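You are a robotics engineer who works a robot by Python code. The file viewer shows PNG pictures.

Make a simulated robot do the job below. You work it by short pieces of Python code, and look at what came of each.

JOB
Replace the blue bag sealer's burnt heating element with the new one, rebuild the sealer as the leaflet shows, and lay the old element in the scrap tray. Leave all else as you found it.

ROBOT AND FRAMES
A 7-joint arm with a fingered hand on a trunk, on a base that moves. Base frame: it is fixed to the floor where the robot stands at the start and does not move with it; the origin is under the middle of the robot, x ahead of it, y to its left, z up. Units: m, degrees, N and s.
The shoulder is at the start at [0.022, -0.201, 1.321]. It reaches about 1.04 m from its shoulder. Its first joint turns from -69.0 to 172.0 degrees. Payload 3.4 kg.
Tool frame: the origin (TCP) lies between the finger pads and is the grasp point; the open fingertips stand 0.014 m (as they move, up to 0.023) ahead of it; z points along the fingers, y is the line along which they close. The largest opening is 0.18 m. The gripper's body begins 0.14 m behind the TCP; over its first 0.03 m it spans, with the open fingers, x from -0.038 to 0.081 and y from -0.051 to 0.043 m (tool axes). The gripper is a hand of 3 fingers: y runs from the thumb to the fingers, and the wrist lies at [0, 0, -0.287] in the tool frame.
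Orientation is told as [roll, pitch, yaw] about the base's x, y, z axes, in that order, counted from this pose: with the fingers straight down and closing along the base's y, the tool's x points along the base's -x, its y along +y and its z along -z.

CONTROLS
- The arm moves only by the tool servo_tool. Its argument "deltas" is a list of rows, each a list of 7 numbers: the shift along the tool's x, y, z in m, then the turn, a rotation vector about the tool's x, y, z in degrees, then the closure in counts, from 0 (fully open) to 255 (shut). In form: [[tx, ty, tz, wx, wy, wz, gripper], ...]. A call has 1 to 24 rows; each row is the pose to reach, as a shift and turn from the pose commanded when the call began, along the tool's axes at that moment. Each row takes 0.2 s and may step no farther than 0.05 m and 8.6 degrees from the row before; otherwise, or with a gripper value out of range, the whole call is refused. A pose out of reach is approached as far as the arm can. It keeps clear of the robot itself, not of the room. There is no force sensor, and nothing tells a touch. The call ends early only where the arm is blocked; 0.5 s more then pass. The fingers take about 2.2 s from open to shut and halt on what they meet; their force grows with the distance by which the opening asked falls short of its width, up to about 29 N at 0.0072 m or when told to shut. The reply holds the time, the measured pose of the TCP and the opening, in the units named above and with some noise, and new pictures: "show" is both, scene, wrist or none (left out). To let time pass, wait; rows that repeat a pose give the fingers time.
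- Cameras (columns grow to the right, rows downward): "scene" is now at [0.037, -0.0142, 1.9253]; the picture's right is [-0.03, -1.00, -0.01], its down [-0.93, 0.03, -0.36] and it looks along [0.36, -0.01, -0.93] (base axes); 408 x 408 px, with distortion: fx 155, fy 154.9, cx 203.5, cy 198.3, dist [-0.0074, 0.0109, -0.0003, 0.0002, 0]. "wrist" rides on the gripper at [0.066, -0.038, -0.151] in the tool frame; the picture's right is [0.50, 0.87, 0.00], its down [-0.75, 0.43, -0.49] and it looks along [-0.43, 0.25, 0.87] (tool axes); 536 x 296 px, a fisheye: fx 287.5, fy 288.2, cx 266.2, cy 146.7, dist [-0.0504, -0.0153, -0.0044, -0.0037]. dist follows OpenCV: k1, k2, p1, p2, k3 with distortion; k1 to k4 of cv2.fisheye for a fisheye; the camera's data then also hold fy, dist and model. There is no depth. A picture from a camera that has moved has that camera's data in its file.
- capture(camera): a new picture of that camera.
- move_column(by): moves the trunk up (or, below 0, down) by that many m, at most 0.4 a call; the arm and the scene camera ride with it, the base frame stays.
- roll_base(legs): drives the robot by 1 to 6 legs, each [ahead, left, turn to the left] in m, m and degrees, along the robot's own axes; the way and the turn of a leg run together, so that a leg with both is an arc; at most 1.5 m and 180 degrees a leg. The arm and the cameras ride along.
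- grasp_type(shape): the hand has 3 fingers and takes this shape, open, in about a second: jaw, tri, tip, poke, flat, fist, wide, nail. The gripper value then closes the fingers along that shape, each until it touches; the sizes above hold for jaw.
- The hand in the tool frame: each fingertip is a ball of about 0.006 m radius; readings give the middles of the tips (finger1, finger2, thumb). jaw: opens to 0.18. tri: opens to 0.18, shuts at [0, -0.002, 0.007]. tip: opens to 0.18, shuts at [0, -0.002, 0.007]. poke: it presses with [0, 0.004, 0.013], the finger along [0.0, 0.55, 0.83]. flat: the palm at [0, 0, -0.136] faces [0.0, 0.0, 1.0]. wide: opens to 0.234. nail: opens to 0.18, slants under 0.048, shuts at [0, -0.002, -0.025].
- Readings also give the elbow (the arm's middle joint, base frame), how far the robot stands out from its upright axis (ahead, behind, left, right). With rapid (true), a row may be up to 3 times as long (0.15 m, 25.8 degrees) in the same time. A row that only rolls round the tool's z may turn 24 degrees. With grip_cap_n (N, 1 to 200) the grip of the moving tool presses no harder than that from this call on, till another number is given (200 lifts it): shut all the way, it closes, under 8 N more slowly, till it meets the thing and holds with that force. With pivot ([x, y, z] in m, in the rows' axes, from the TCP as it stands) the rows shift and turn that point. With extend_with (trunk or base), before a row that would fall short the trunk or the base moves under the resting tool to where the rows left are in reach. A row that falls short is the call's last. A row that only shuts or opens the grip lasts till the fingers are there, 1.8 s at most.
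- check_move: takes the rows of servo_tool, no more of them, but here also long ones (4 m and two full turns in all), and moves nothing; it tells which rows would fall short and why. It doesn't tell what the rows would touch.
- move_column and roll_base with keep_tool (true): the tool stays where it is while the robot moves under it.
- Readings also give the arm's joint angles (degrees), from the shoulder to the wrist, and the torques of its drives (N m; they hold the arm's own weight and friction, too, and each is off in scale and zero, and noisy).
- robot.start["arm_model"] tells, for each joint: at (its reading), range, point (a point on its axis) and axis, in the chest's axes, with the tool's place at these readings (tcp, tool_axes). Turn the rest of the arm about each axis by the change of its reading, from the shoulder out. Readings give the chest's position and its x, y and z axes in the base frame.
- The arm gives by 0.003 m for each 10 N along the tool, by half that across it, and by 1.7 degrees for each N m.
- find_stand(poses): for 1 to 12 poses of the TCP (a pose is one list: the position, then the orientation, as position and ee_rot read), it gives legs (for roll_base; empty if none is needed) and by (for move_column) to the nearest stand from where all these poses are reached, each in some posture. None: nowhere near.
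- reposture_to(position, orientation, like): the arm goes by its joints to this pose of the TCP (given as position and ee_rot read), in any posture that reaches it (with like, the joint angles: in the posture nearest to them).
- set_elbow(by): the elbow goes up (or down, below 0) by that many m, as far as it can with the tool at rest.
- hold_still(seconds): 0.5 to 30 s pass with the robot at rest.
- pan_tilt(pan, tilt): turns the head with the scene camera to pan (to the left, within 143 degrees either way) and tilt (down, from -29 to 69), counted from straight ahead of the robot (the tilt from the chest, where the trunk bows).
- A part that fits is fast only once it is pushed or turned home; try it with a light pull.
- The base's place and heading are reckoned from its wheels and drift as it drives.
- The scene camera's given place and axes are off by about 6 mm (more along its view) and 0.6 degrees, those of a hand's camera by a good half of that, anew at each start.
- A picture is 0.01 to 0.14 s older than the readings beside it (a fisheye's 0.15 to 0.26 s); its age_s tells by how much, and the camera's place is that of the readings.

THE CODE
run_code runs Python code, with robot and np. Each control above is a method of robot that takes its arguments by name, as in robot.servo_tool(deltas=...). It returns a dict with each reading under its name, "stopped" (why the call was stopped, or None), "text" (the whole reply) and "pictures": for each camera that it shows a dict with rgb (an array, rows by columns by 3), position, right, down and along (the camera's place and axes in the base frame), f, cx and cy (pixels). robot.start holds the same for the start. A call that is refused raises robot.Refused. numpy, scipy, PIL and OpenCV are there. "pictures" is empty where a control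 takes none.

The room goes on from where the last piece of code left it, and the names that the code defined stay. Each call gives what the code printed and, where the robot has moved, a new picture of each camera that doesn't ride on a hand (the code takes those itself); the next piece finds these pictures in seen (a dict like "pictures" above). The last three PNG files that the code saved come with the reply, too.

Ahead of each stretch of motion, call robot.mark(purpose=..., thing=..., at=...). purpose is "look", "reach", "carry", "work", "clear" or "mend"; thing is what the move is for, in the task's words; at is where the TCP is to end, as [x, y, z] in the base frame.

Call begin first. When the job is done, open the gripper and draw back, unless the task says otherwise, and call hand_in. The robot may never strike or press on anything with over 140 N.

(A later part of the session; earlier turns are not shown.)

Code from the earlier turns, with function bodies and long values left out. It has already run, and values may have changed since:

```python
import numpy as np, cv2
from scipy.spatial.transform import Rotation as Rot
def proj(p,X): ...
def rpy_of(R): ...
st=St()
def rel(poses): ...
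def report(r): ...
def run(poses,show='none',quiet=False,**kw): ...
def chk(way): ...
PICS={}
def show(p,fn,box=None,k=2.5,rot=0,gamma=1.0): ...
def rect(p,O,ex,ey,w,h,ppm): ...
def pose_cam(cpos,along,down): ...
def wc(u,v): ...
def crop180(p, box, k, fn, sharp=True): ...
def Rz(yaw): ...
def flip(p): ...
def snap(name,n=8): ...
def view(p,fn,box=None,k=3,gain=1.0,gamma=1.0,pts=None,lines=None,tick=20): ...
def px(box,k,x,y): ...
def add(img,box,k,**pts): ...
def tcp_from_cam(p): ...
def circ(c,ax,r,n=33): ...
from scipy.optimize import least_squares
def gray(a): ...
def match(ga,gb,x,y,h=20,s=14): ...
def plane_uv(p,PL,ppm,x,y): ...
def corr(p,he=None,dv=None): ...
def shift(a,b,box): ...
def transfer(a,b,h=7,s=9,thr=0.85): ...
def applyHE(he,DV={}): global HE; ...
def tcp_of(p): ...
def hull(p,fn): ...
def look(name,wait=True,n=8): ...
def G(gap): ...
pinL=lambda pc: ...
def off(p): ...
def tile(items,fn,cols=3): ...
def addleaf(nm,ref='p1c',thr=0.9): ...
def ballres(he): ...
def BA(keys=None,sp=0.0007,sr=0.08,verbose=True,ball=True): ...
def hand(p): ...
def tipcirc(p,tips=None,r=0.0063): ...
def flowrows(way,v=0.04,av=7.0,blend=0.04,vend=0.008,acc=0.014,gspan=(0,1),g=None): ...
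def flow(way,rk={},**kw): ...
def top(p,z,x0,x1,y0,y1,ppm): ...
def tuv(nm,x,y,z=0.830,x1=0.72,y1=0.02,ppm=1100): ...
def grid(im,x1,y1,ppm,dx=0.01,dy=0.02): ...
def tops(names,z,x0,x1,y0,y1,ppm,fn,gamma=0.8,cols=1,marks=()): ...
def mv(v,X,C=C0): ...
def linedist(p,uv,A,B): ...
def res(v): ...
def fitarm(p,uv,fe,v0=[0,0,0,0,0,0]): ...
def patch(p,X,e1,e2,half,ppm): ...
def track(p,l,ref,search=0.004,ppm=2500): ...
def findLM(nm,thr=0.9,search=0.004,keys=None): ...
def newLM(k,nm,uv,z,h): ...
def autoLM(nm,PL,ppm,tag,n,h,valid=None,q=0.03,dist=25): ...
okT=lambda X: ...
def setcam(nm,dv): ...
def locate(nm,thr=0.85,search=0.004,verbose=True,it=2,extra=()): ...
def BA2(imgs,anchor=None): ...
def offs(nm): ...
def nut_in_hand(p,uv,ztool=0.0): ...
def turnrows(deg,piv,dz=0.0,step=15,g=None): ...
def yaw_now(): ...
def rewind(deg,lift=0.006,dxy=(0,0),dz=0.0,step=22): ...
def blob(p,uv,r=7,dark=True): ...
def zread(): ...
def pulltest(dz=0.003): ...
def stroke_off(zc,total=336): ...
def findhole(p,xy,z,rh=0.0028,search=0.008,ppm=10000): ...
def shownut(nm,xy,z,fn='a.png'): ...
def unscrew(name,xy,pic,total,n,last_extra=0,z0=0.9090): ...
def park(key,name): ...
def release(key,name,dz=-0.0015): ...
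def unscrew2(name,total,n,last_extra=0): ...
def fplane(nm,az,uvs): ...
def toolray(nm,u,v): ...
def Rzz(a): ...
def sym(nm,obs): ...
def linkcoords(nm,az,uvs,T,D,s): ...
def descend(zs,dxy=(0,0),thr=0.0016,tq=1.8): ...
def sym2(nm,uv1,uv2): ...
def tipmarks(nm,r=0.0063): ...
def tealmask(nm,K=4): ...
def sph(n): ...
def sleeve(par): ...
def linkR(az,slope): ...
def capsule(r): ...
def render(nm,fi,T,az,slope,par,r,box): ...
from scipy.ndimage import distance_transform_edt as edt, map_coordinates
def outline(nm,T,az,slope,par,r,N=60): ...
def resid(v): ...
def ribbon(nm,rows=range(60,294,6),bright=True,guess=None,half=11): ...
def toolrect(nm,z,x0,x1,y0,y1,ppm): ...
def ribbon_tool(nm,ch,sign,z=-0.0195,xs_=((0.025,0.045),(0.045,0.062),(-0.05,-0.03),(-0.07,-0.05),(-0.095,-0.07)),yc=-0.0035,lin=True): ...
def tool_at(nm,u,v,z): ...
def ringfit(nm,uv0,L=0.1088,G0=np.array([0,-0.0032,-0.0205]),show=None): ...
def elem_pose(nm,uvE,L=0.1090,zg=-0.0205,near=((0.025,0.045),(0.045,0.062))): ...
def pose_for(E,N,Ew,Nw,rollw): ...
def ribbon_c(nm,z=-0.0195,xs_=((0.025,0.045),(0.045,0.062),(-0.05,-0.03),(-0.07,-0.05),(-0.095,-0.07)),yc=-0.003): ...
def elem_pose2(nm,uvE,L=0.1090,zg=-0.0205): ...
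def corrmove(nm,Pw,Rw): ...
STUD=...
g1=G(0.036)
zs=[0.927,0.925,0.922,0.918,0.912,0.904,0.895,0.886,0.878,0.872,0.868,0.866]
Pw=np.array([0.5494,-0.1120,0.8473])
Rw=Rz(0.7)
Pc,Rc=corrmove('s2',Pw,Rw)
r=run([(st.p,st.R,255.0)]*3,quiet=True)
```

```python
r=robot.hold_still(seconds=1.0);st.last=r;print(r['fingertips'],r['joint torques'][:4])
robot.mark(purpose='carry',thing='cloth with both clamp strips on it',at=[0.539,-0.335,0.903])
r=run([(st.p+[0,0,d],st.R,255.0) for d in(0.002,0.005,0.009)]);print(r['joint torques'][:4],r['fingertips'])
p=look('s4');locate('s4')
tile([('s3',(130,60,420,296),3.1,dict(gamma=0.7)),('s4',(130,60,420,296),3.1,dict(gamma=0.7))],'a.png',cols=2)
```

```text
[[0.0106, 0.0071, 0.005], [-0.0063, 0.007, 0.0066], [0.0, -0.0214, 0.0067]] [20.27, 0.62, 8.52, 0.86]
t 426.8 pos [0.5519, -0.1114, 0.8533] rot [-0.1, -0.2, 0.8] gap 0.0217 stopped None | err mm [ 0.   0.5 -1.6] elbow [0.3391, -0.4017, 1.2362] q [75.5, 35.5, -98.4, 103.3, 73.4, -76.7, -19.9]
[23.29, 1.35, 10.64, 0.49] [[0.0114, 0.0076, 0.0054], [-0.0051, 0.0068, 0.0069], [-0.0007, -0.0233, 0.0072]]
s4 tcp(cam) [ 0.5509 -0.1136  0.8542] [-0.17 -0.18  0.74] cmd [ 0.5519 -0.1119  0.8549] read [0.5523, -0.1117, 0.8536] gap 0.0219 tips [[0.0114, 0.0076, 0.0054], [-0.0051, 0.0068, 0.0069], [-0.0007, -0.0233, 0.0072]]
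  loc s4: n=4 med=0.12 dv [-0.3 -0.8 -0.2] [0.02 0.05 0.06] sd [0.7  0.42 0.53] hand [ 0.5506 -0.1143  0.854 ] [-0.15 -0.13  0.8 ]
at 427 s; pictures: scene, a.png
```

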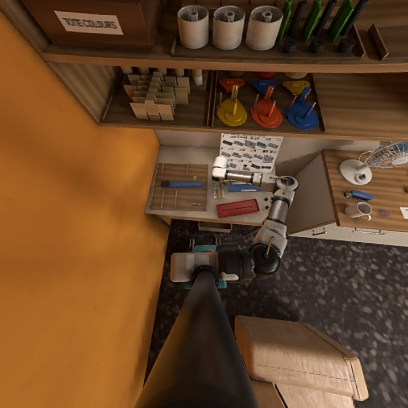

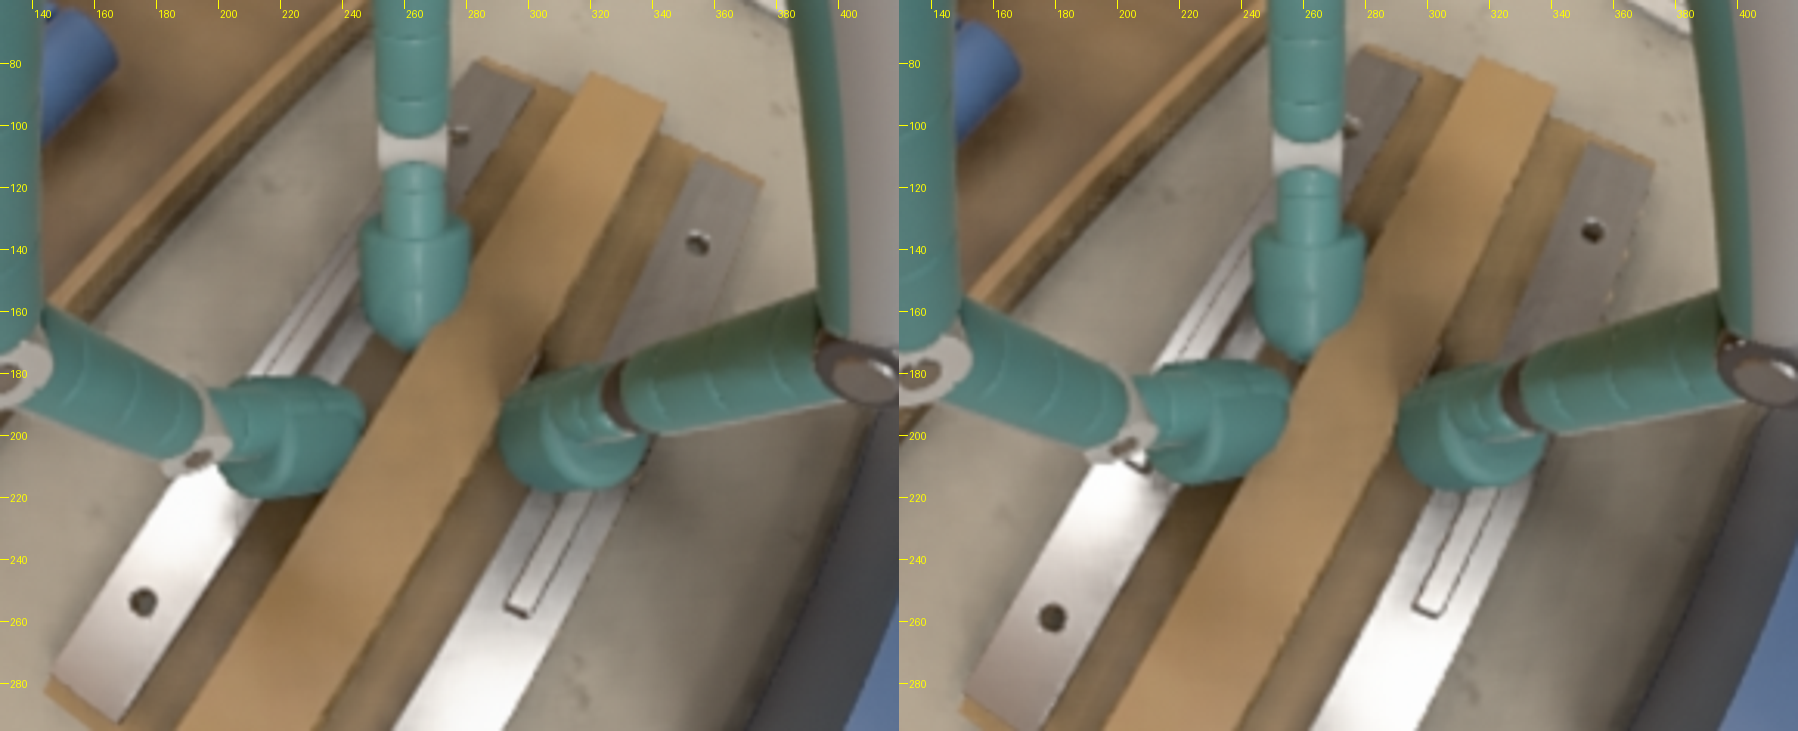

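```python
r=flow([([0.552,-0.112,0.935],None),([0.546,-0.22,0.945],Rz(48)),([0.540,-0.333,0.945],Rz(87.5)),([0.540,-0.333,0.931],Rz(87.5))],v=0.030,av=6.5,vend=0.003,acc=0.007,blend=0.025)
print(r['joint torques'][:4],r['fingertips'])
p=look('s5');locate('s5')
view('s5','a.png',(130,50,420,296),k=5,gamma=0.7,tick=10)
```

```text
t 432.3 pos [0.5397, -0.3304, 0.9302] rot [0.0, 0.1, 87.4] gap 0.0219 stopped None | err mm [-0.3  2.6 -0.8] elbow [0.2339, -0.5235, 1.2983] q [83.8, 60.9, -98.1, 108.8, 82.0, -78.2, -128.4]
[19.78, 0.92, 11.25, 0.03] [[0.0128, 0.0055, 0.0059], [-0.0051, 0.0068, 0.0069], [-0.0007, -0.0233, 0.0072]]
s5 tcp(cam) [ 0.54   -0.3329  0.9327] [-0.16  0.1  87.51] cmd [ 0.54  -0.333  0.931] read [0.5407, -0.33, 0.9307] gap 0.0219 tips [[0.0128, 0.0055, 0.0059], [-0.0051, 0.0068, 0.0069], [-0.0007, -0.0233, 0.0072]]
  loc s5: n=14 med=0.13 dv [-0.6  1.  -1.9] [-0.02  0.02 -0.06] sd [0.34 0.27 0.2 ] hand [ 0.5394 -0.3319  0.9308] [-0.14  0.13 87.46]
at 433 s; pictures: scene, a.png
```

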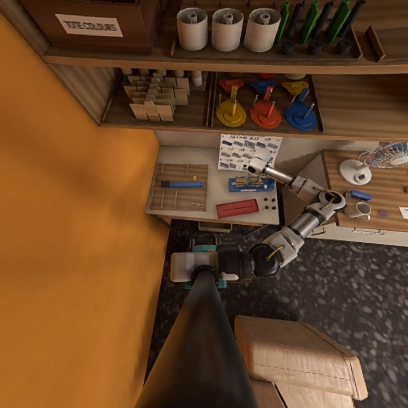

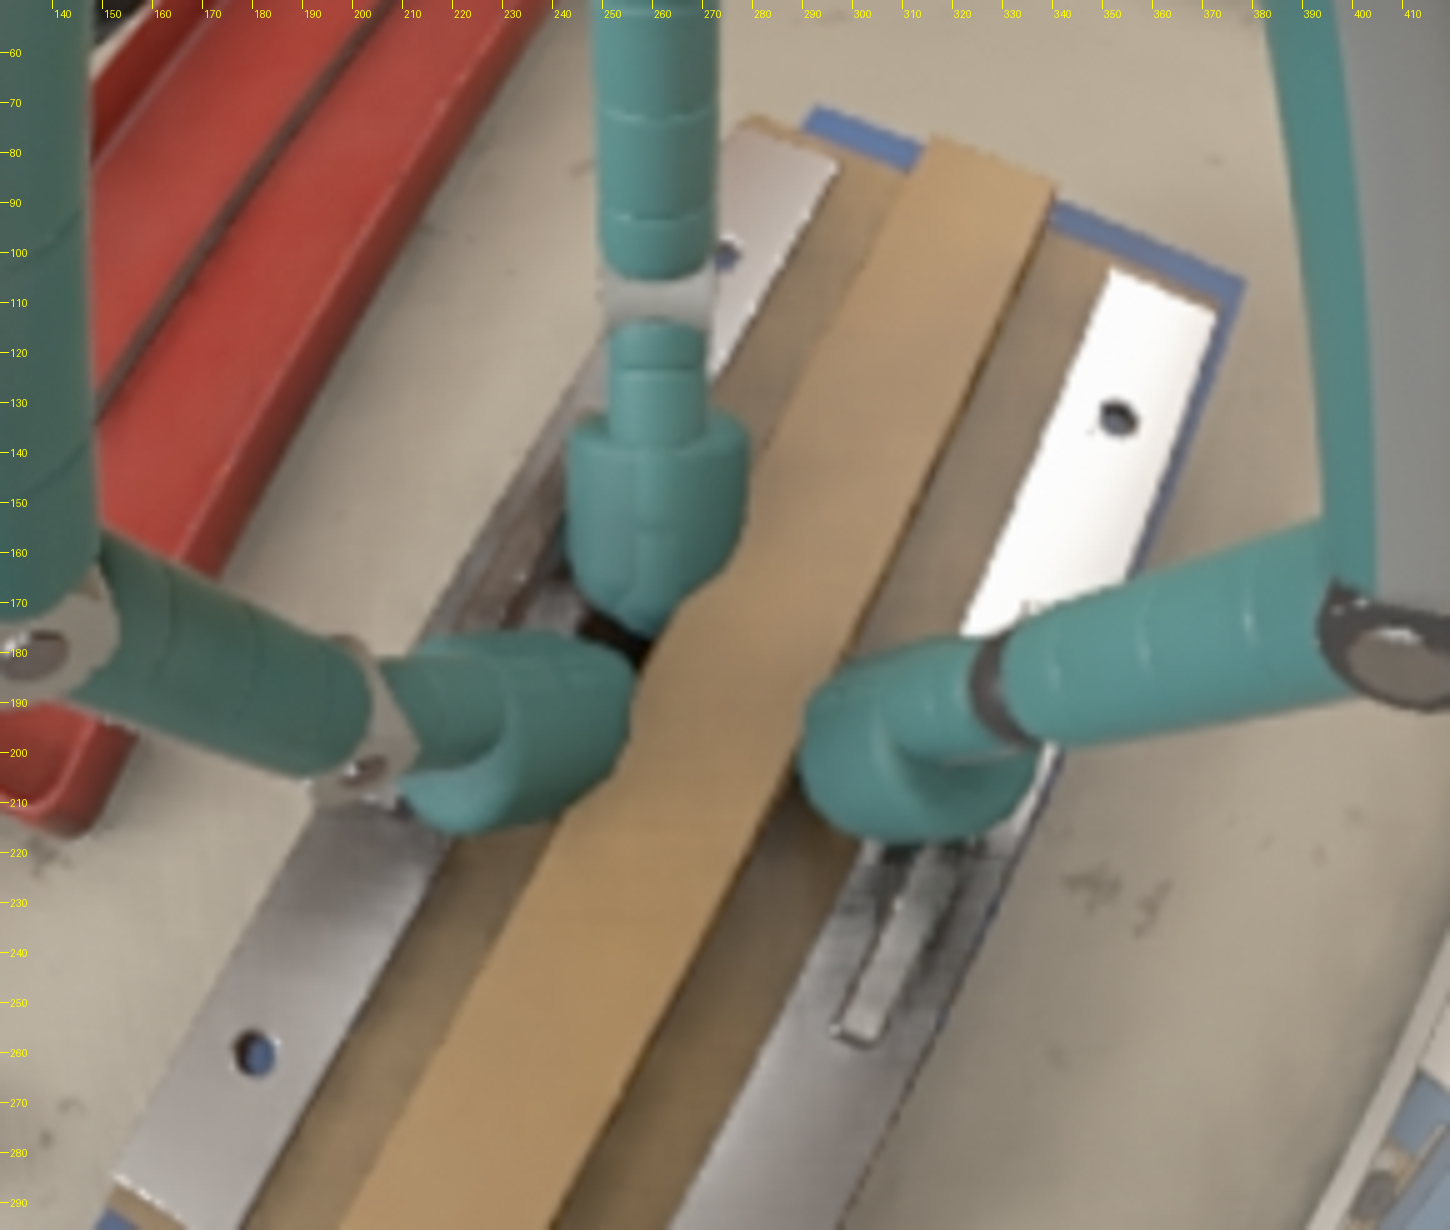

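```python
ZS=0.0028;ZR=0.0116
# body 0 cloth, 1 front strip, 2 back strip ; local x back, y left, z up from the flange top
EDG=[('rF',0,(-.0105,-.085,ZR),(-.0105,.092,ZR)),('rB',0,(.0105,-.085,ZR),(.0105,.092,ZR)),('rL',0,(-.008,.095,ZR),(.008,.095,ZR)),
     ('fLF',0,(-.032,.095,0),(-.021,.095,0)),('fLB',0,(.016,.095,0),(.037,.095,0)),('fRF',0,(-.038,-.095,0),(-.022,-.095,0)),
     ('sFi',1,(.009,-.085,ZS),(.009,.087,ZS)),('sFo',1,(-.009,-.085,ZS),(-.009,.06,ZS)),('sFL',1,(-.005,.09,ZS),(.007,.09,ZS)),('sFR',1,(-.007,-.09,ZS),(.007,-.09,ZS)),
     ('sBi',2,(-.009,-.06,ZS),(-.009,.087,ZS)),('sBo',2,(.009,-.05,ZS),(.009,.087,ZS)),('sBL',2,(-.007,.09,ZS),(.007,.09,ZS))]
def body2w(v,b,X):
    X=np.atleast_2d(np.array(X,float))
    if b: s=v[6+3*(b-1):9+3*(b-1)];X=X@Rzz(np.degrees(s[2])).T+[s[0]+(-.031 if b==1 else .031),s[1],0]
    return X@Rot.from_rotvec(v[3:6]).as_matrix().T+v[:3]
def fingermask(nm):
    m=cv2.resize(tealmask(nm),(536,296),interpolation=cv2.INTER_AREA);m=cv2.morphologyEx(m,cv2.MORPH_OPEN,np.ones((5,5),np.uint8));m=cv2.morphologyEx(m,cv2.MORPH_CLOSE,np.ones((19,19),np.uint8))
    m[178:214,186:216]=1
    return cv2.dilate(m,np.ones((9,9),np.uint8))
def edgeobs(nm,v,srch=2.5):
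    p=PICS[nm];a=p['rgb'].astype(float);fm=fingermask(nm);out=[]
    for name,b,p0,p1 in EDG:
        p0,p1=np.array(p0),np.array(p1);n=max(4,int(np.linalg.norm(p1-p0)/0.006));ts=np.linspace(0,1,n)[:,None];X=p0+(p1-p0)*ts;d=(p1-p0)/np.linalg.norm(p1-p0)
        uv=proj(p,body2w(v,b,X));t=proj(p,body2w(v,b,X+d*1e-3))-uv;t/=np.linalg.norm(t,axis=1)[:,None];nn=np.c_[-t[:,1],t[:,0]]
        for x,q,tt,n_ in zip(X,uv,t,nn):
            if not(4<q[0]<531 and 4<q[1]<291) or fm[int(q[1]),int(q[0])]: continue
            s=np.arange(-srch-.5,srch+.51,0.1);prof=0
            for k in(-2,-1,0,1,2):
                pts=q+np.outer(s,n_)+tt*k;prof=prof+np.array([map_coordinates(a[...,c],[pts[:,1],pts[:,0]],order=1) for c in range(3)])/5
            g=np.linalg.norm(prof[:,10:]-prof[:,:-10],axis=0);i=g.argmax()
            if g[i]<5 or i in(0,len(g)-1): continue
            w=np.clip(g-0.7*g[i],0,None)*(abs(np.arange(len(g))-i)<12);out.append((name,b,x,q+n_*(s[5:-5]@w/w.sum()),n_))
    return out
EB={}
HOLE={'FR':(1,(0,-.065,ZS)),'FL':(1,(0,.065,ZS)),'BL':(2,(0,.065,ZS)),'BR':(2,(0,-.065,ZS))}
def fitstack(nm,v0,holes={},fix=None,searches=(4,2.5,2,2),verbose=True):
    p=PICS[nm];v=np.array(v0,float)
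    for sr in searches:
        ob=edgeobs(nm,v,sr);B=np.array([o[1] for o in ob]);X=np.array([o[2] for o in ob]);Q=np.array([o[3] for o in ob]);Nn=np.array([o[4] for o in ob]);bias=np.array([EB.get(o[0],0) for o in ob])
        def res(w):
            W=np.zeros_like(X)
            for b in range(3): W[B==b]=body2w(w,b,X[B==b])
            e=((Q-proj(p,W))*Nn).sum(1)-bias;r=[e/0.25]
            for k,uv in holes.items(): r.append((proj(p,body2w(w,*HOLE[k]))[0]-uv)/0.15)
            if fix is not None: r.append((w[2:5]-fix)/1e-5)
            return np.concatenate(r)
        s=least_squares(res,v,loss='cauchy',x_scale=1e-3);v=s.x
    e=s.fun[:len(ob)]*0.25;per={k:round(float(np.median(e[[o[0]==k for o in ob]])),2) for k in dict.fromkeys(o[0] for o in ob)}
    if verbose:
        sd=np.sqrt(np.diag(np.linalg.pinv(s.jac.T@s.jac)))
        print(nm,'cloth',np.round(v[:3],4),np.round(np.degrees(v[3:6]),2),'sd',np.round(sd[:3]*1e3,2),np.round(np.degrees(sd[3:6]),2),'\n  front',np.round(v[6:8]*1e3,2),round(np.degrees(v[8]),2),'back',np.round(v[9:11]*1e3,2),round(np.degrees(v[11]),2),'\n  ',per,np.round(s.fun[len(ob):len(ob)+2*len(holes)]*.15,2))
    return v,per
def stacklines(v): return [body2w(v,b,np.linspace(p0,p1,12)) for _,b,p0,p1 in EDG]+[body2w(v,b,circ(c,[0,0,1],.003)) for b,c in HOLE.values()]
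vh=np.r_[0.5458,-0.3343,0.8872,0,0,np.radians(-0.85),np.zeros(6)]
v16,per16=fitstack('c16',vh,fix=[0.8872,0,0]);v17,per17=fitstack('c17',vh,fix=[0.8872,0,0]);v17f,_=fitstack('c17',vh)
view('c17','a.png',(130,50,420,296),k=5,gamma=0.7,tick=10,lines=stacklines(v17))
```

```text
c16 cloth [ 0.5458 -0.3341  0.8872] [ 0.    0.   -0.78] sd [0.05 0.17 0.01] [0.   0.   0.05] 
  front [-0.36 -0.3 ] -0.09 back [-0.78  0.6 ] -0.02 
   {'rF': 0.29, 'rB': -0.23, 'rL': -0.19, 'fLF': -0.45, 'fLB': 1.66, 'fRF': 0.2, 'sFi': -0.0, 'sFo': 0.01, 'sFR': -0.03, 'sBi': 0.11, 'sBo': -0.25, 'sBL': -0.0} []
c17 cloth [ 0.5462 -0.3339  0.8872] [ 0.    0.   -0.84] sd [0.04 0.2  0.01] [0.   0.   0.04] 
  front [-0.23 -0.8 ] -0.1 back [-0.79  0.22] -0.0 
   {'rF': 0.27, 'rB': -0.11, 'rL': 0.2, 'fLF': -0.18, 'fLB': -0.03, 'fRF': 0.98, 'sFi': -0.05, 'sFo': 0.09, 'sFL': -0.03, 'sFR': 0.01, 'sBi': 0.12, 'sBo': -0.28, 'sBL': 0.02} []
c17 cloth [ 0.5454 -0.3352  0.8855] [ 1.33  2.17 -1.05] sd [0.1  0.21 0.27] [0.27 0.3  0.07] 
  front [ 0.14 -0.  ] -0.26 back [-0.2   2.39] 0.16 
   {'rF': 0.37, 'rB': -0.07, 'rL': -0.67, 'fLF': -0.09, 'fLB': 0.16, 'fRF': 0.06, 'sFi': -0.11, 'sFo': 0.08, 'sFR': -0.0, 'sBi': -0.0, 'sBo': -0.05, 'sBL': -0.01} []
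at 433 s; pictures: a.png
```

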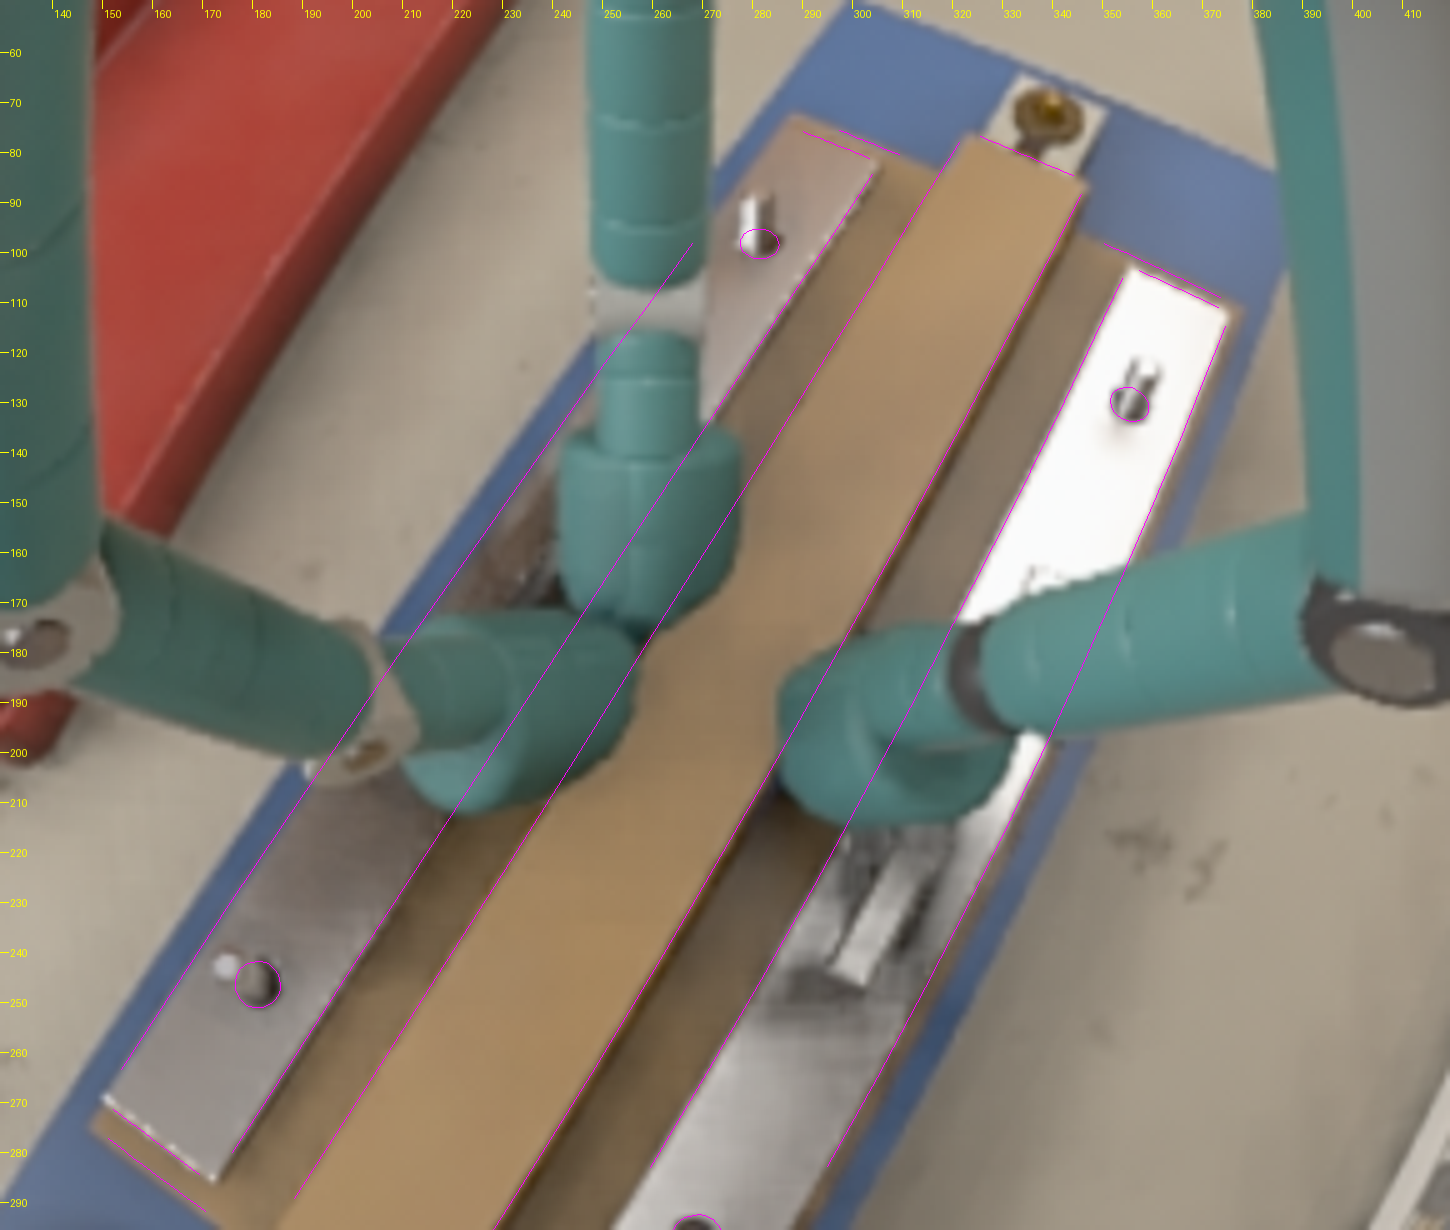

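```python
def fitstack(nm,v0,holes={},fix=None,prior=None,searches=(4,2.5,2,2),verbose=True):
    p=PICS[nm];v=np.array(v0,float)
    for sr in searches:
        ob=edgeobs(nm,v,sr);B=np.array([o[1] for o in ob]);X=np.array([o[2] for o in ob]);Q=np.array([o[3] for o in ob]);Nn=np.array([o[4] for o in ob]);bias=np.array([EB.get(o[0],0) for o in ob])
        def res(w):
            W=np.zeros_like(X)
            for b in range(3): W[B==b]=body2w(w,b,X[B==b])
            e=(((Q-proj(p,W))*Nn).sum(1)-bias)/0.3;r=[np.sign(e)*np.sqrt(np.log1p(e*e))]
            for k,uv in holes.items(): r.append((proj(p,body2w(w,*HOLE[k]))[0]-uv)/0.2)
            if fix is not None:
                up=Rot.from_rotvec(w[3:6]).as_matrix()[:,2];r.append(np.r_[w[2]-fix[0],up[:2]]/1e-5)
            if prior is not None: r.append((w[6:]-prior[0])/prior[1])
            res.e=e*0.3;return np.concatenate(r)
        s=least_squares(res,v,x_scale=1e-3);v=s.x
    res(v);e=res.e;per={k:round(float(np.median(e[[o[0]==k for o in ob]])),2) for k in dict.fromkeys(o[0] for o in ob)}
    if verbose:
        sd=np.sqrt(np.diag(np.linalg.pinv(s.jac.T@s.jac)))
        print(nm,'cloth',np.round(v[:3],4),np.round(np.degrees(v[3:6]),2),'sd',np.round(sd[:3]*1e3,2),np.round(np.degrees(sd[3:6]),2),'\n  front',np.round(v[6:8]*1e3,2),round(np.degrees(v[8]),2),'back',np.round(v[9:11]*1e3,2),round(np.degrees(v[11]),2),'\n  ',per,np.round(s.fun[len(ob):len(ob)+2*len(holes)]*.2,2))
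    return v,per
vt=np.r_[0.5495,-0.118,0.8317,0,0,np.radians(-89.2),np.zeros(6)]
vs2,_=fitstack('s2',vt,holes={'FR':(191.7,251.7),'BL':(350.2,142)},fix=[0.8317])
def carry(v,a,b):
    Pa,Ra=hand(PICS[a]);Pb,Rb=hand(PICS[b]);D=Rb@Ra.T;w=v.copy();w[:3]=Pb+D@(v[:3]-Pa);w[3:6]=Rot.from_matrix(D@Rot.from_rotvec(v[3:6]).as_matrix()).as_rotvec();return w
def holeinit(nm,v,holes):
    p=PICS[nm]
    def res(w): u=np.r_[w,v[6:]];return np.concatenate([(proj(p,body2w(u,*HOLE[k]))[0]-uv)/0.3 for k,uv in holes.items()]+[(w[2:5]-v[2:5])/[0.002,0.02,0.02]])
    return np.r_[least_squares(res,v[:6],x_scale=1e-3).x,v[6:]]
H3={'FR':(176,253.3),'BL':(354.7,138)};vs3,_=fitstack('s3',holeinit('s3',vs2,H3),holes=H3,fix=[0.8317])
H5={'FR':(180.4,260.2),'BL':(353.2,132.9),'FL':(273.9,100.2)}
v0=holeinit('s5',carry(vs3,'s3','s5'),H5)
vs5,_=fitstack('s5',v0,holes={k:H5[k] for k in('FR','BL')},prior=(vs3[6:],np.array([.0004,.0004,.002,.0004,.0004,.002])))
view('s5','a.png',(130,50,420,296),k=5,gamma=0.7,tick=10,lines=stacklines(vs5))
view('s3','b.png',(130,50,420,296),k=5,gamma=0.7,tick=10,lines=stacklines(vs3))
```

```text
s2 cloth [ 0.5499 -0.1179  0.8317] [  0.    -0.   -89.19] sd [0.11 0.04 0.01] [0.   0.   0.04] 
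  front [-1.08 -0.63] -0.05 back [-1.14  0.36] 0.01 
   {'rF': -0.02, 'rB': 0.01, 'rL': 0.1, 'fLF': -0.1, 'fLB': -0.14, 'fRF': 1.19, 'sFi': -0.14, 'sFo': 0.16, 'sFL': -0.54, 'sFR': -0.09, 'sBi': 0.06, 'sBo': -0.14} [ 0.04 -0.2   0.05  0.02]
s3 cloth [ 0.5466 -0.1211  0.8317] [  0.    -0.   -89.15] sd [0.13 0.04 0.01] [0.   0.   0.04] 
  front [-1.25  0.23] 0.08 back [0.32 1.12] 0.06 
   {'rF': 0.09, 'rB': -0.1, 'rL': 0.27, 'fLF': -0.22, 'fLB': -0.35, 'fRF': 0.35, 'sFi': -0.01, 'sFo': 0.17, 'sFR': 0.07, 'sBi': 0.15, 'sBo': -0.24, 'sBL': -1.62} [ 0.2   0.2   0.13 -0.03]
s5 cloth [ 0.5472 -0.3374  0.9145] [3.01 1.92 0.57] sd [0.11 0.23 0.37] [0.25 0.33 0.06] 
  front [-1.02 -0.62] -0.13 back [0.95 0.98] 0.04 
   {'rF': 0.4, 'rB': -0.24, 'rL': -0.17, 'fLF': -0.09, 'fLB': 1.65, 'sFi': 0.0, 'sFo': -0.0, 'sFL': 0.0, 'sFR': 0.56, 'sBi': 0.05, 'sBo': -0.07, 'sBL': 0.1} [-0.15 -0.13 -0.03  0.08]
at 433 s; pictures: a.png, b.png
```

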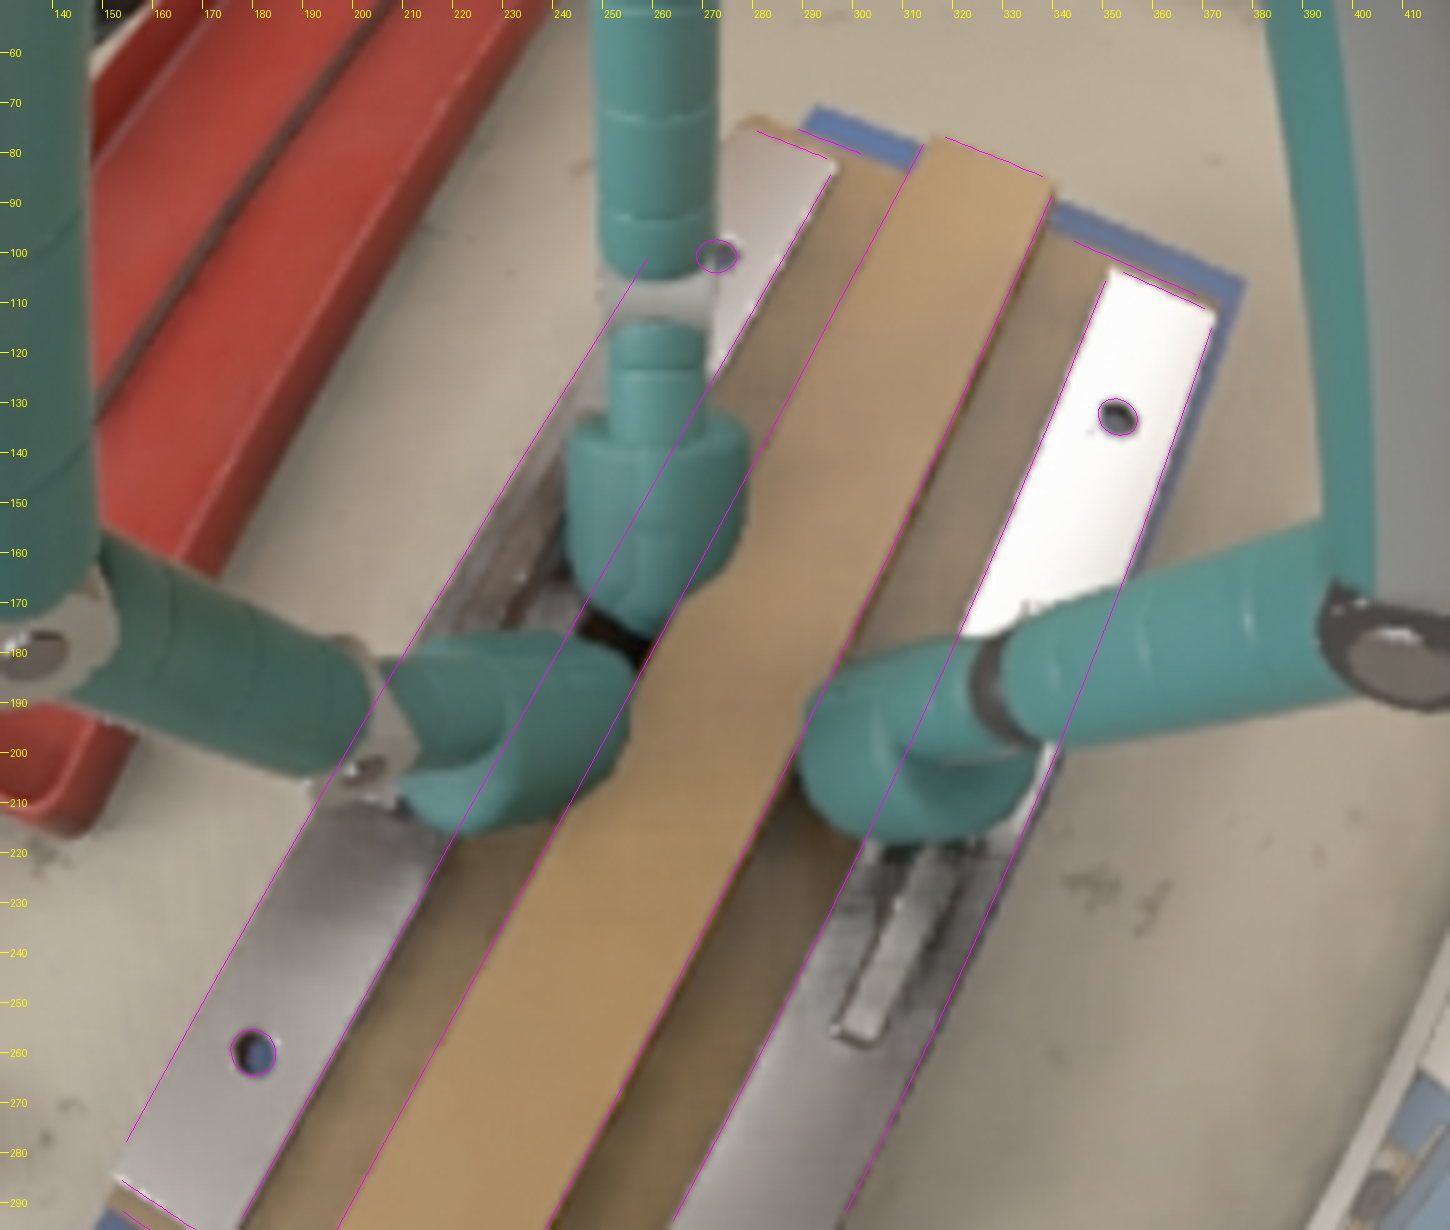

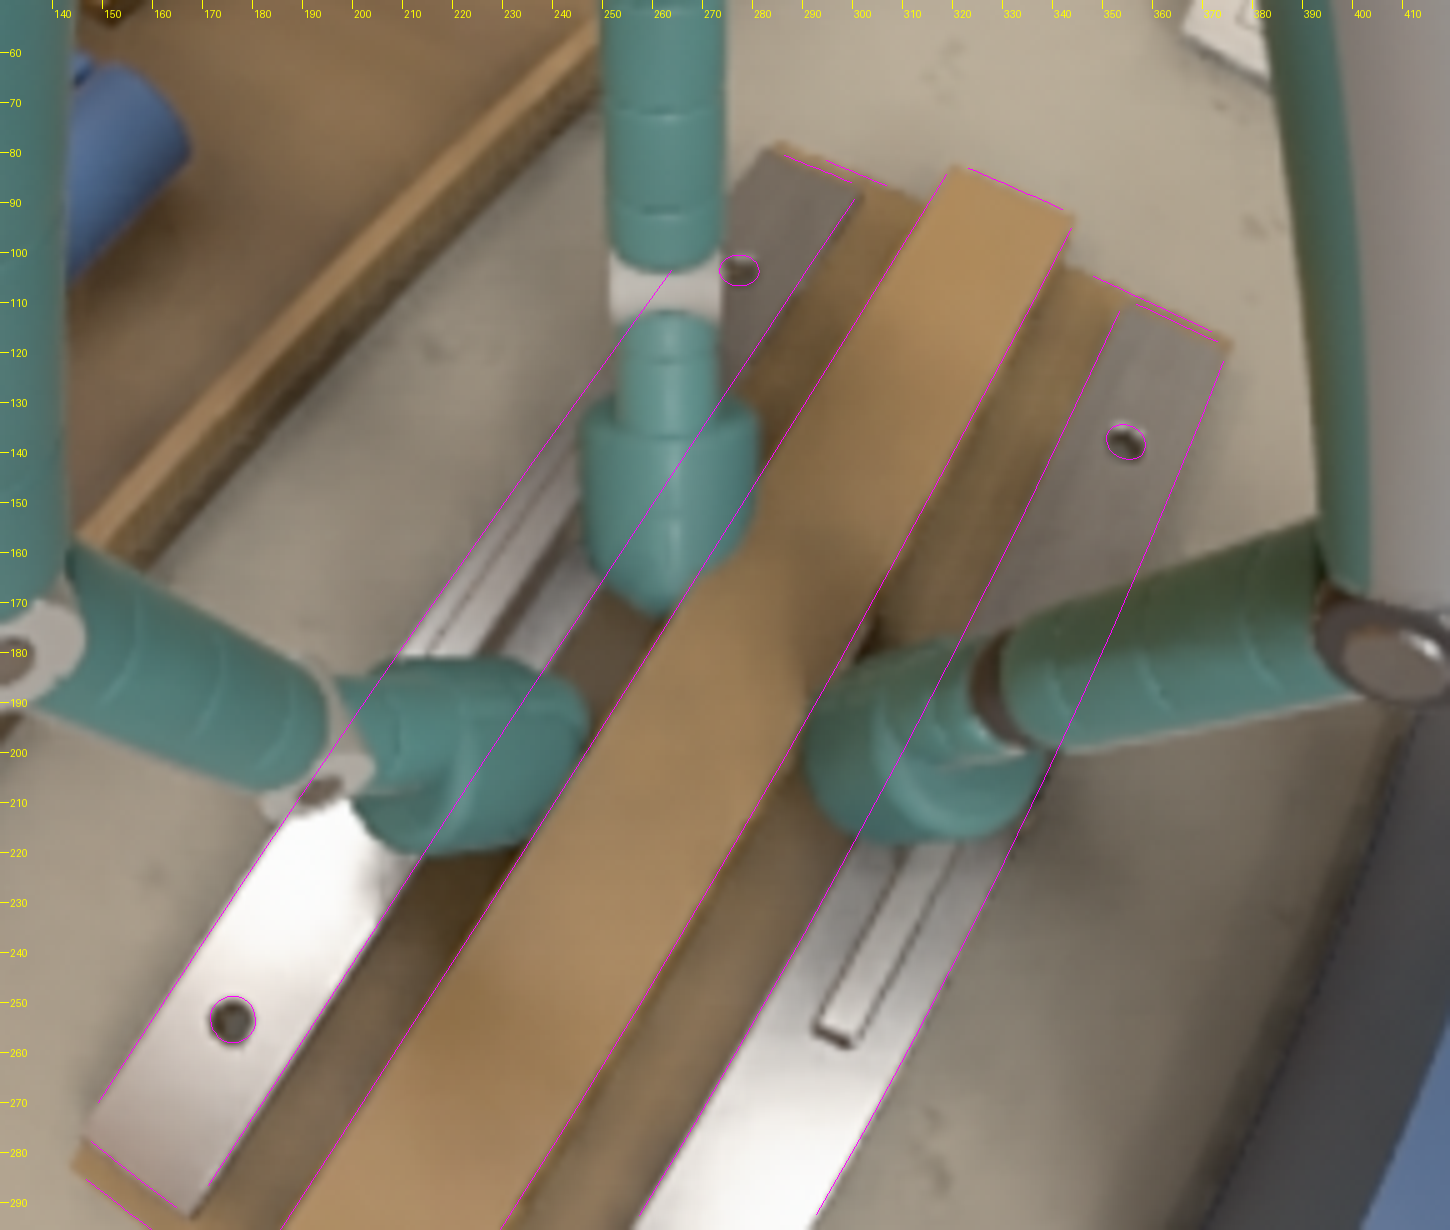

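```python
SD=np.array([.0004,.0004,.002,.0004,.0004,.002])
for nm,v in(('c17',v17),('c16',v16)):
    vf,per=fitstack(nm,v,fix=[0.8872],verbose=False)
    H={k:proj(PICS[nm],body2w(vf,*HOLE[k]))[0] for k in('FR','BL')}
    fitstack(nm,vf,holes=H,prior=(vf[6:],SD))
    print('   fixed:',np.round(vf[:3],4),np.round(vf[6:]*1e3,2),per)
H19={'FR':(184,248.7),'FL':(283.6,101.8),'BL':(357.1,132.3)}
v19,_=fitstack('c19',holeinit('c19',carry(v17,'c17','c19'),H19),holes=H19,prior=(vs2[6:],SD))
H4={'FR':(179.1,258.6),'BL':(353.3,134)}
vs4,_=fitstack('s4',holeinit('s4',carry(vs5,'s5','s4'),H4),holes=H4,prior=(vs3[6:],SD));print(np.degrees((Rot.from_rotvec(carry(vs4,'s4','s5')[3:6])).as_rotvec()),carry(vs4,'s4','s5')[:3])
```

```text
c17 cloth [ 0.5459 -0.3339  0.8863] [ 0.42  0.6  -0.94] sd [0.1  0.27 0.29] [0.2  0.33 0.05] 
  front [-0.22 -0.98] -0.12 back [-0.62  0.73] 0.03 
   {'rF': 0.18, 'rB': -0.09, 'rL': 0.01, 'fLF': -0.07, 'fLB': 1.57, 'fRF': 1.43, 'sFi': -0.04, 'sFo': 0.04, 'sFL': -0.13, 'sFR': 0.16, 'sBi': 0.14, 'sBo': -0.14, 'sBL': -0.01} [-0.06  0.11 -0.02  0.08]
   fixed: [ 0.5462 -0.334   0.8872] [-0.23 -0.75 -1.59 -0.81  0.28 -0.13] {'rF': 0.25, 'rB': -0.13, 'rL': 0.14, 'fLF': -0.23, 'fLB': -0.08, 'fRF': 0.91, 'sFi': -0.06, 'sFo': 0.09, 'sFL': -0.04, 'sFR': 0.01, 'sBi': 0.11, 'sBo': -0.29, 'sBL': 0.02}
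c16 cloth [ 0.5455 -0.3338  0.8861] [ 0.53  0.62 -0.88] sd [0.11 0.26 0.31] [0.22 0.33 0.05] 
  front [-0.36 -0.77] -0.14 back [-0.57  0.85] 0.04 
   {'rF': 0.22, 'rB': -0.16, 'rL': -0.2, 'fLF': -0.07, 'fLB': 1.56, 'fRF': 1.07, 'sFi': 0.04, 'sFo': -0.0, 'sFL': -0.0, 'sFR': 0.13, 'sBi': 0.1, 'sBo': -0.15, 'sBL': 0.01} [-0.06  0.12 -0.02  0.08]
   fixed: [ 0.5458 -0.334   0.8872] [-0.36 -0.39 -1.37 -0.79  0.52 -0.29] {'rF': 0.3, 'rB': -0.23, 'rL': -0.11, 'fLF': -0.37, 'fLB': 1.69, 'fRF': 0.32, 'sFi': -0.0, 'sFo': 0.01, 'sFR': -0.04, 'sBi': 0.13, 'sBo': -0.23, 'sBL': -0.0}
c19 cloth [ 0.5485 -0.3343  0.9173] [-0.95 -2.37 -0.83] sd [0.1  0.17 0.25] [0.22 0.31 0.06] 
  front [-0.27  0.14] -0.1 back [-0.79  0.92] 0.07 
   {'rF': 0.15, 'rB': -0.13, 'rL': 0.07, 'fLF': 0.24, 'fLB': 1.32, 'fRF': 0.04, 'sFi': -0.04, 'sFo': -0.01, 'sFL': -1.48, 'sFR': 0.76, 'sBi': 0.24, 'sBo': -0.18, 'sBL': 0.07} [-0.07 -0.15 -0.22  0.43  0.03  0.2 ]
s4 cloth [ 0.5449 -0.1228  0.8379] [  2.96  -1.69 -86.72] sd [0.26 0.09 0.3 ] [0.26 0.29 0.05] 
  front [-1.43  0.12] -0.15 back [0.52 0.97] 0.12 
   {'rF': 0.17, 'rB': -0.08, 'rL': 0.1, 'fLF': -0.11, 'fLB': -0.06, 'sFi': 0.01, 'sFo': 0.12, 'sFL': -0.07, 'sFR': 0.93, 'sBi': 0.03, 'sBo': -0.03, 'sBL': -1.61} [ 0.28  0.19  0.17 -0.06]
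[ 2.7452  0.7454 -0.0939] [ 0.5475 -0.3381  0.9147]
at 433 s; pictures: none, as the robot has not moved
```

```python
BIAS=np.r_[-0.0003,0.0001,-0.0010,np.radians([0.47,0.6,-0.1]),np.zeros(6)]
def stackmove(nm,v,c,yaw=-0.85,tilt=(0,0)):
    Pa,Ra=hand(PICS[nm]);D=Rot.from_rotvec(np.radians([tilt[0],tilt[1],yaw])).as_matrix()@Rot.from_rotvec(v[3:6]).as_matrix().T
    return corrmove(nm,np.array(c)+D@(Pa-v[:3]),D@Ra)
Pc,Rc=stackmove('s5',vs5-BIAS,[0.5462,-0.3350,0.9062]);print(Pc-st.p,rpy_of(Rc))
r=flow([(Pc+[0,0,0.005],Rc),(Pc,Rc)],v=0.005,av=1.5,vend=0.0015,acc=0.003,blend=0.002);print(r['joint torques'][:4],r['fingertips'])
p=look('s6');locate('s6')
def track(nm,prev,vprev,H,fix=None):
    H2={}
    for k,uv in H.items():
        b=(int(uv[0])-7,int(uv[1])-7,int(uv[0])+8,int(uv[1])+8)
        try: d,cc=shift(PICS[prev],PICS[nm],b)
        except Exception as e: d,cc=np.zeros(2),0
        H2[k]=tuple(np.array(uv)+d);print('  hole',k,np.round(H2[k],2),round(cc,2))
    v,_=fitstack(nm,holeinit(nm,carry(vprev,prev,nm),H2),holes=H2,prior=(vs5[6:],SD),fix=fix);return v,H2
vs6,H6=track('s6','s5',vs5,{k:H5[k] for k in('FR','BL')})
print('corrected',np.round((vs6-BIAS)[:3],4),np.round(np.degrees((vs6-BIAS)[3:6]),2))
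view('s6','a.png',(130,50,420,296),k=5,gamma=0.7,tick=10,lines=[circ([*s_,0.9025],[0,0,1],0.002) for s_ in STUD.values()])
```

```text
[-0.0015  0.0034 -0.0097] [-1.4443  2.4702 85.951 ]
t 434.1 pos [0.5381, -0.3292, 0.9213] rot [-1.6, 2.5, 85.9] gap 0.0219 stopped None | err mm [-0.4  0.4  0. ] elbow [0.2359, -0.5192, 1.2963] q [82.9, 60.5, -99.0, 110.9, 77.7, -78.2, -123.5]
[18.72, 2.06, 10.58, -0.67] [[0.0128, 0.0055, 0.0059], [-0.0051, 0.0068, 0.0069], [-0.0007, -0.0233, 0.0072]]
s6 tcp(cam) [ 0.5377 -0.3325  0.922 ] [-1.67  2.53 85.88] cmd [ 0.5385 -0.3296  0.9213] read [0.5382, -0.3294, 0.9211] gap 0.0219 tips [[0.0128, 0.0055, 0.0059], [-0.0051, 0.0068, 0.0069], [-0.0007, -0.0233, 0.0072]]
  loc s6: n=15 med=0.11 dv [-0.5  2.   0.1] [-0.02 -0.06 -0.02] sd [0.28 0.22 0.19] hand [ 0.5372 -0.3305  0.9221] [-1.73  2.54 85.86]
  hole FR [180.67 260.23] 0.95
  hole BL [353.24 132.8 ] 0.99
s6 cloth [ 0.5451 -0.3367  0.9055] [ 1.06  0.78 -1.02] sd [0.09 0.24 0.32] [0.23 0.33 0.05] 
  front [-0.95 -0.93] -0.23 back [1.12 1.08] 0.01 
   {'rF': 0.49, 'rB': -0.15, 'rL': -0.49, 'fLF': 0.03, 'fLB': 1.58, 'sFi': -0.01, 'sFo': -0.06, 'sFL': -0.11, 'sFR': 0.6, 'sBi': 0.03, 'sBo': -0.03, 'sBL': -0.0} [-0.23 -0.16  0.05  0.08]
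corrected [ 0.5454 -0.3368  0.9065] [ 0.59  0.18 -0.92]
at 435 s; pictures: scene, a.png
```

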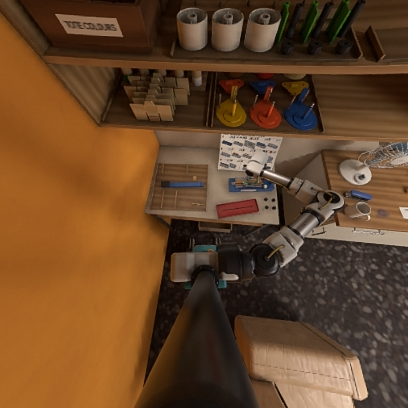

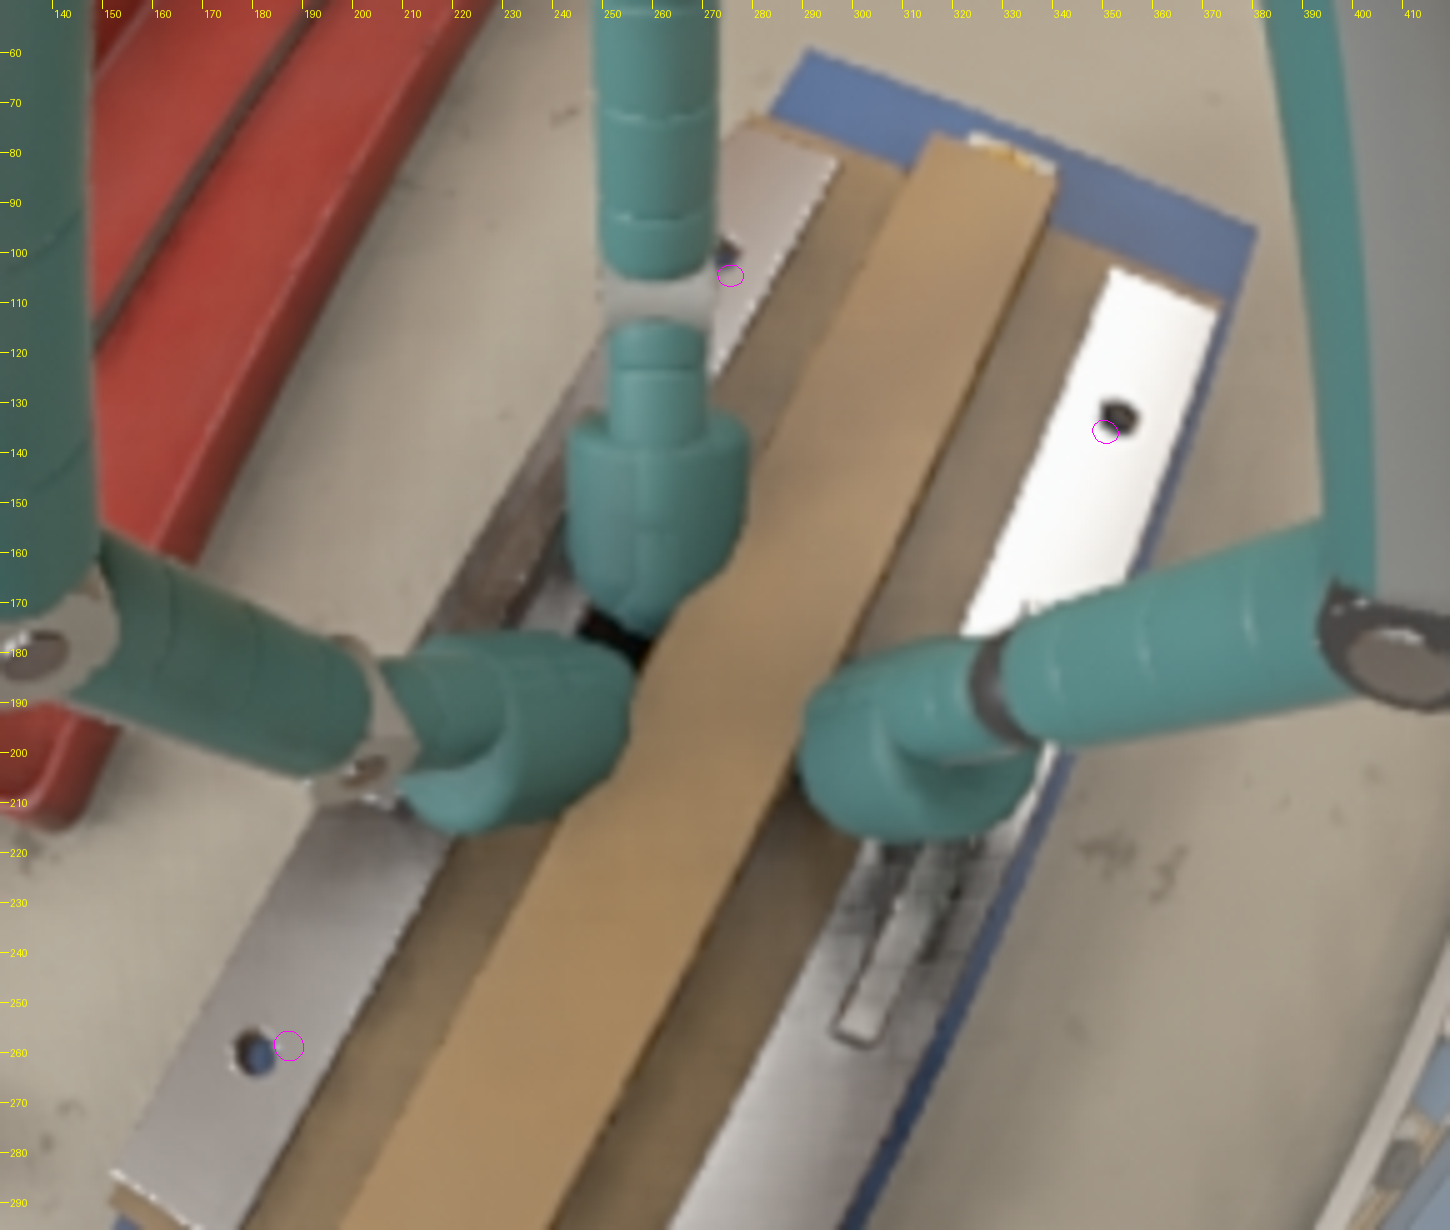

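```python
Pc,Rc=stackmove('s6',vs6-BIAS,[0.5462,-0.3349,0.9043],tilt=(0.2,0));print(Pc-st.p,rpy_of(Rc))
r=run([(Pc+[0,0,0.001],Rc,255.0),(Pc,Rc,255.0)]);print(r['joint torques'][:4],r['fingertips'])
p=look('s7');locate('s7')
vs7,H7=track('s7','s6',vs6,H6)
print('corrected',np.round((vs7-BIAS)[:3],4),np.round(np.degrees((vs7-BIAS)[3:6]),2))
view('s7','a.png',(130,50,420,296),k=5,gamma=0.7,tick=10)
tops(['c17','e13','s7'],0.886,0.495,0.60,-0.235,-0.195,9000,'b.png',gamma=0.8,cols=3)
```

```text
[ 0.0008  0.002  -0.0023] [-1.6452  2.8465 86.0064]
t 435.1 pos [0.5393, -0.3277, 0.92] rot [-1.5, 2.9, 85.9] gap 0.0219 stopped None | err mm [ 0.  -0.1  1. ] elbow [0.2367, -0.5194, 1.2931] q [82.8, 60.0, -99.2, 110.7, 77.4, -78.3, -123.1]
[18.83, 1.41, 10.49, -0.62] [[0.0128, 0.0055, 0.0059], [-0.0051, 0.0068, 0.0069], [-0.0007, -0.0233, 0.0072]]
s7 tcp(cam) [ 0.5388 -0.3284  0.9186] [-1.61  2.84 85.8 ] cmd [ 0.5393 -0.3276  0.919 ] read [0.539, -0.3277, 0.9199] gap 0.0219 tips [[0.0128, 0.0055, 0.0059], [-0.0051, 0.0068, 0.0069], [-0.0007, -0.0233, 0.0072]]
Traceback (most recent call last):
  File "code165", line 3, in <module>
    p=look('s7');locate('s7')
                 ~~~~~~^^^^^^
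  File "code65", line 6, in locate
    f=findLM(nm,thr,search);search=0.0025
  File "code64", line 26, in findLM
    t=track(p,l,ref,search)
  File "code164", line 10, in track
    for k,uv in H.items():
                ^^^^^^^
AttributeError: 'float' object has no attribute 'items'
at 436 s; pictures: scene
```

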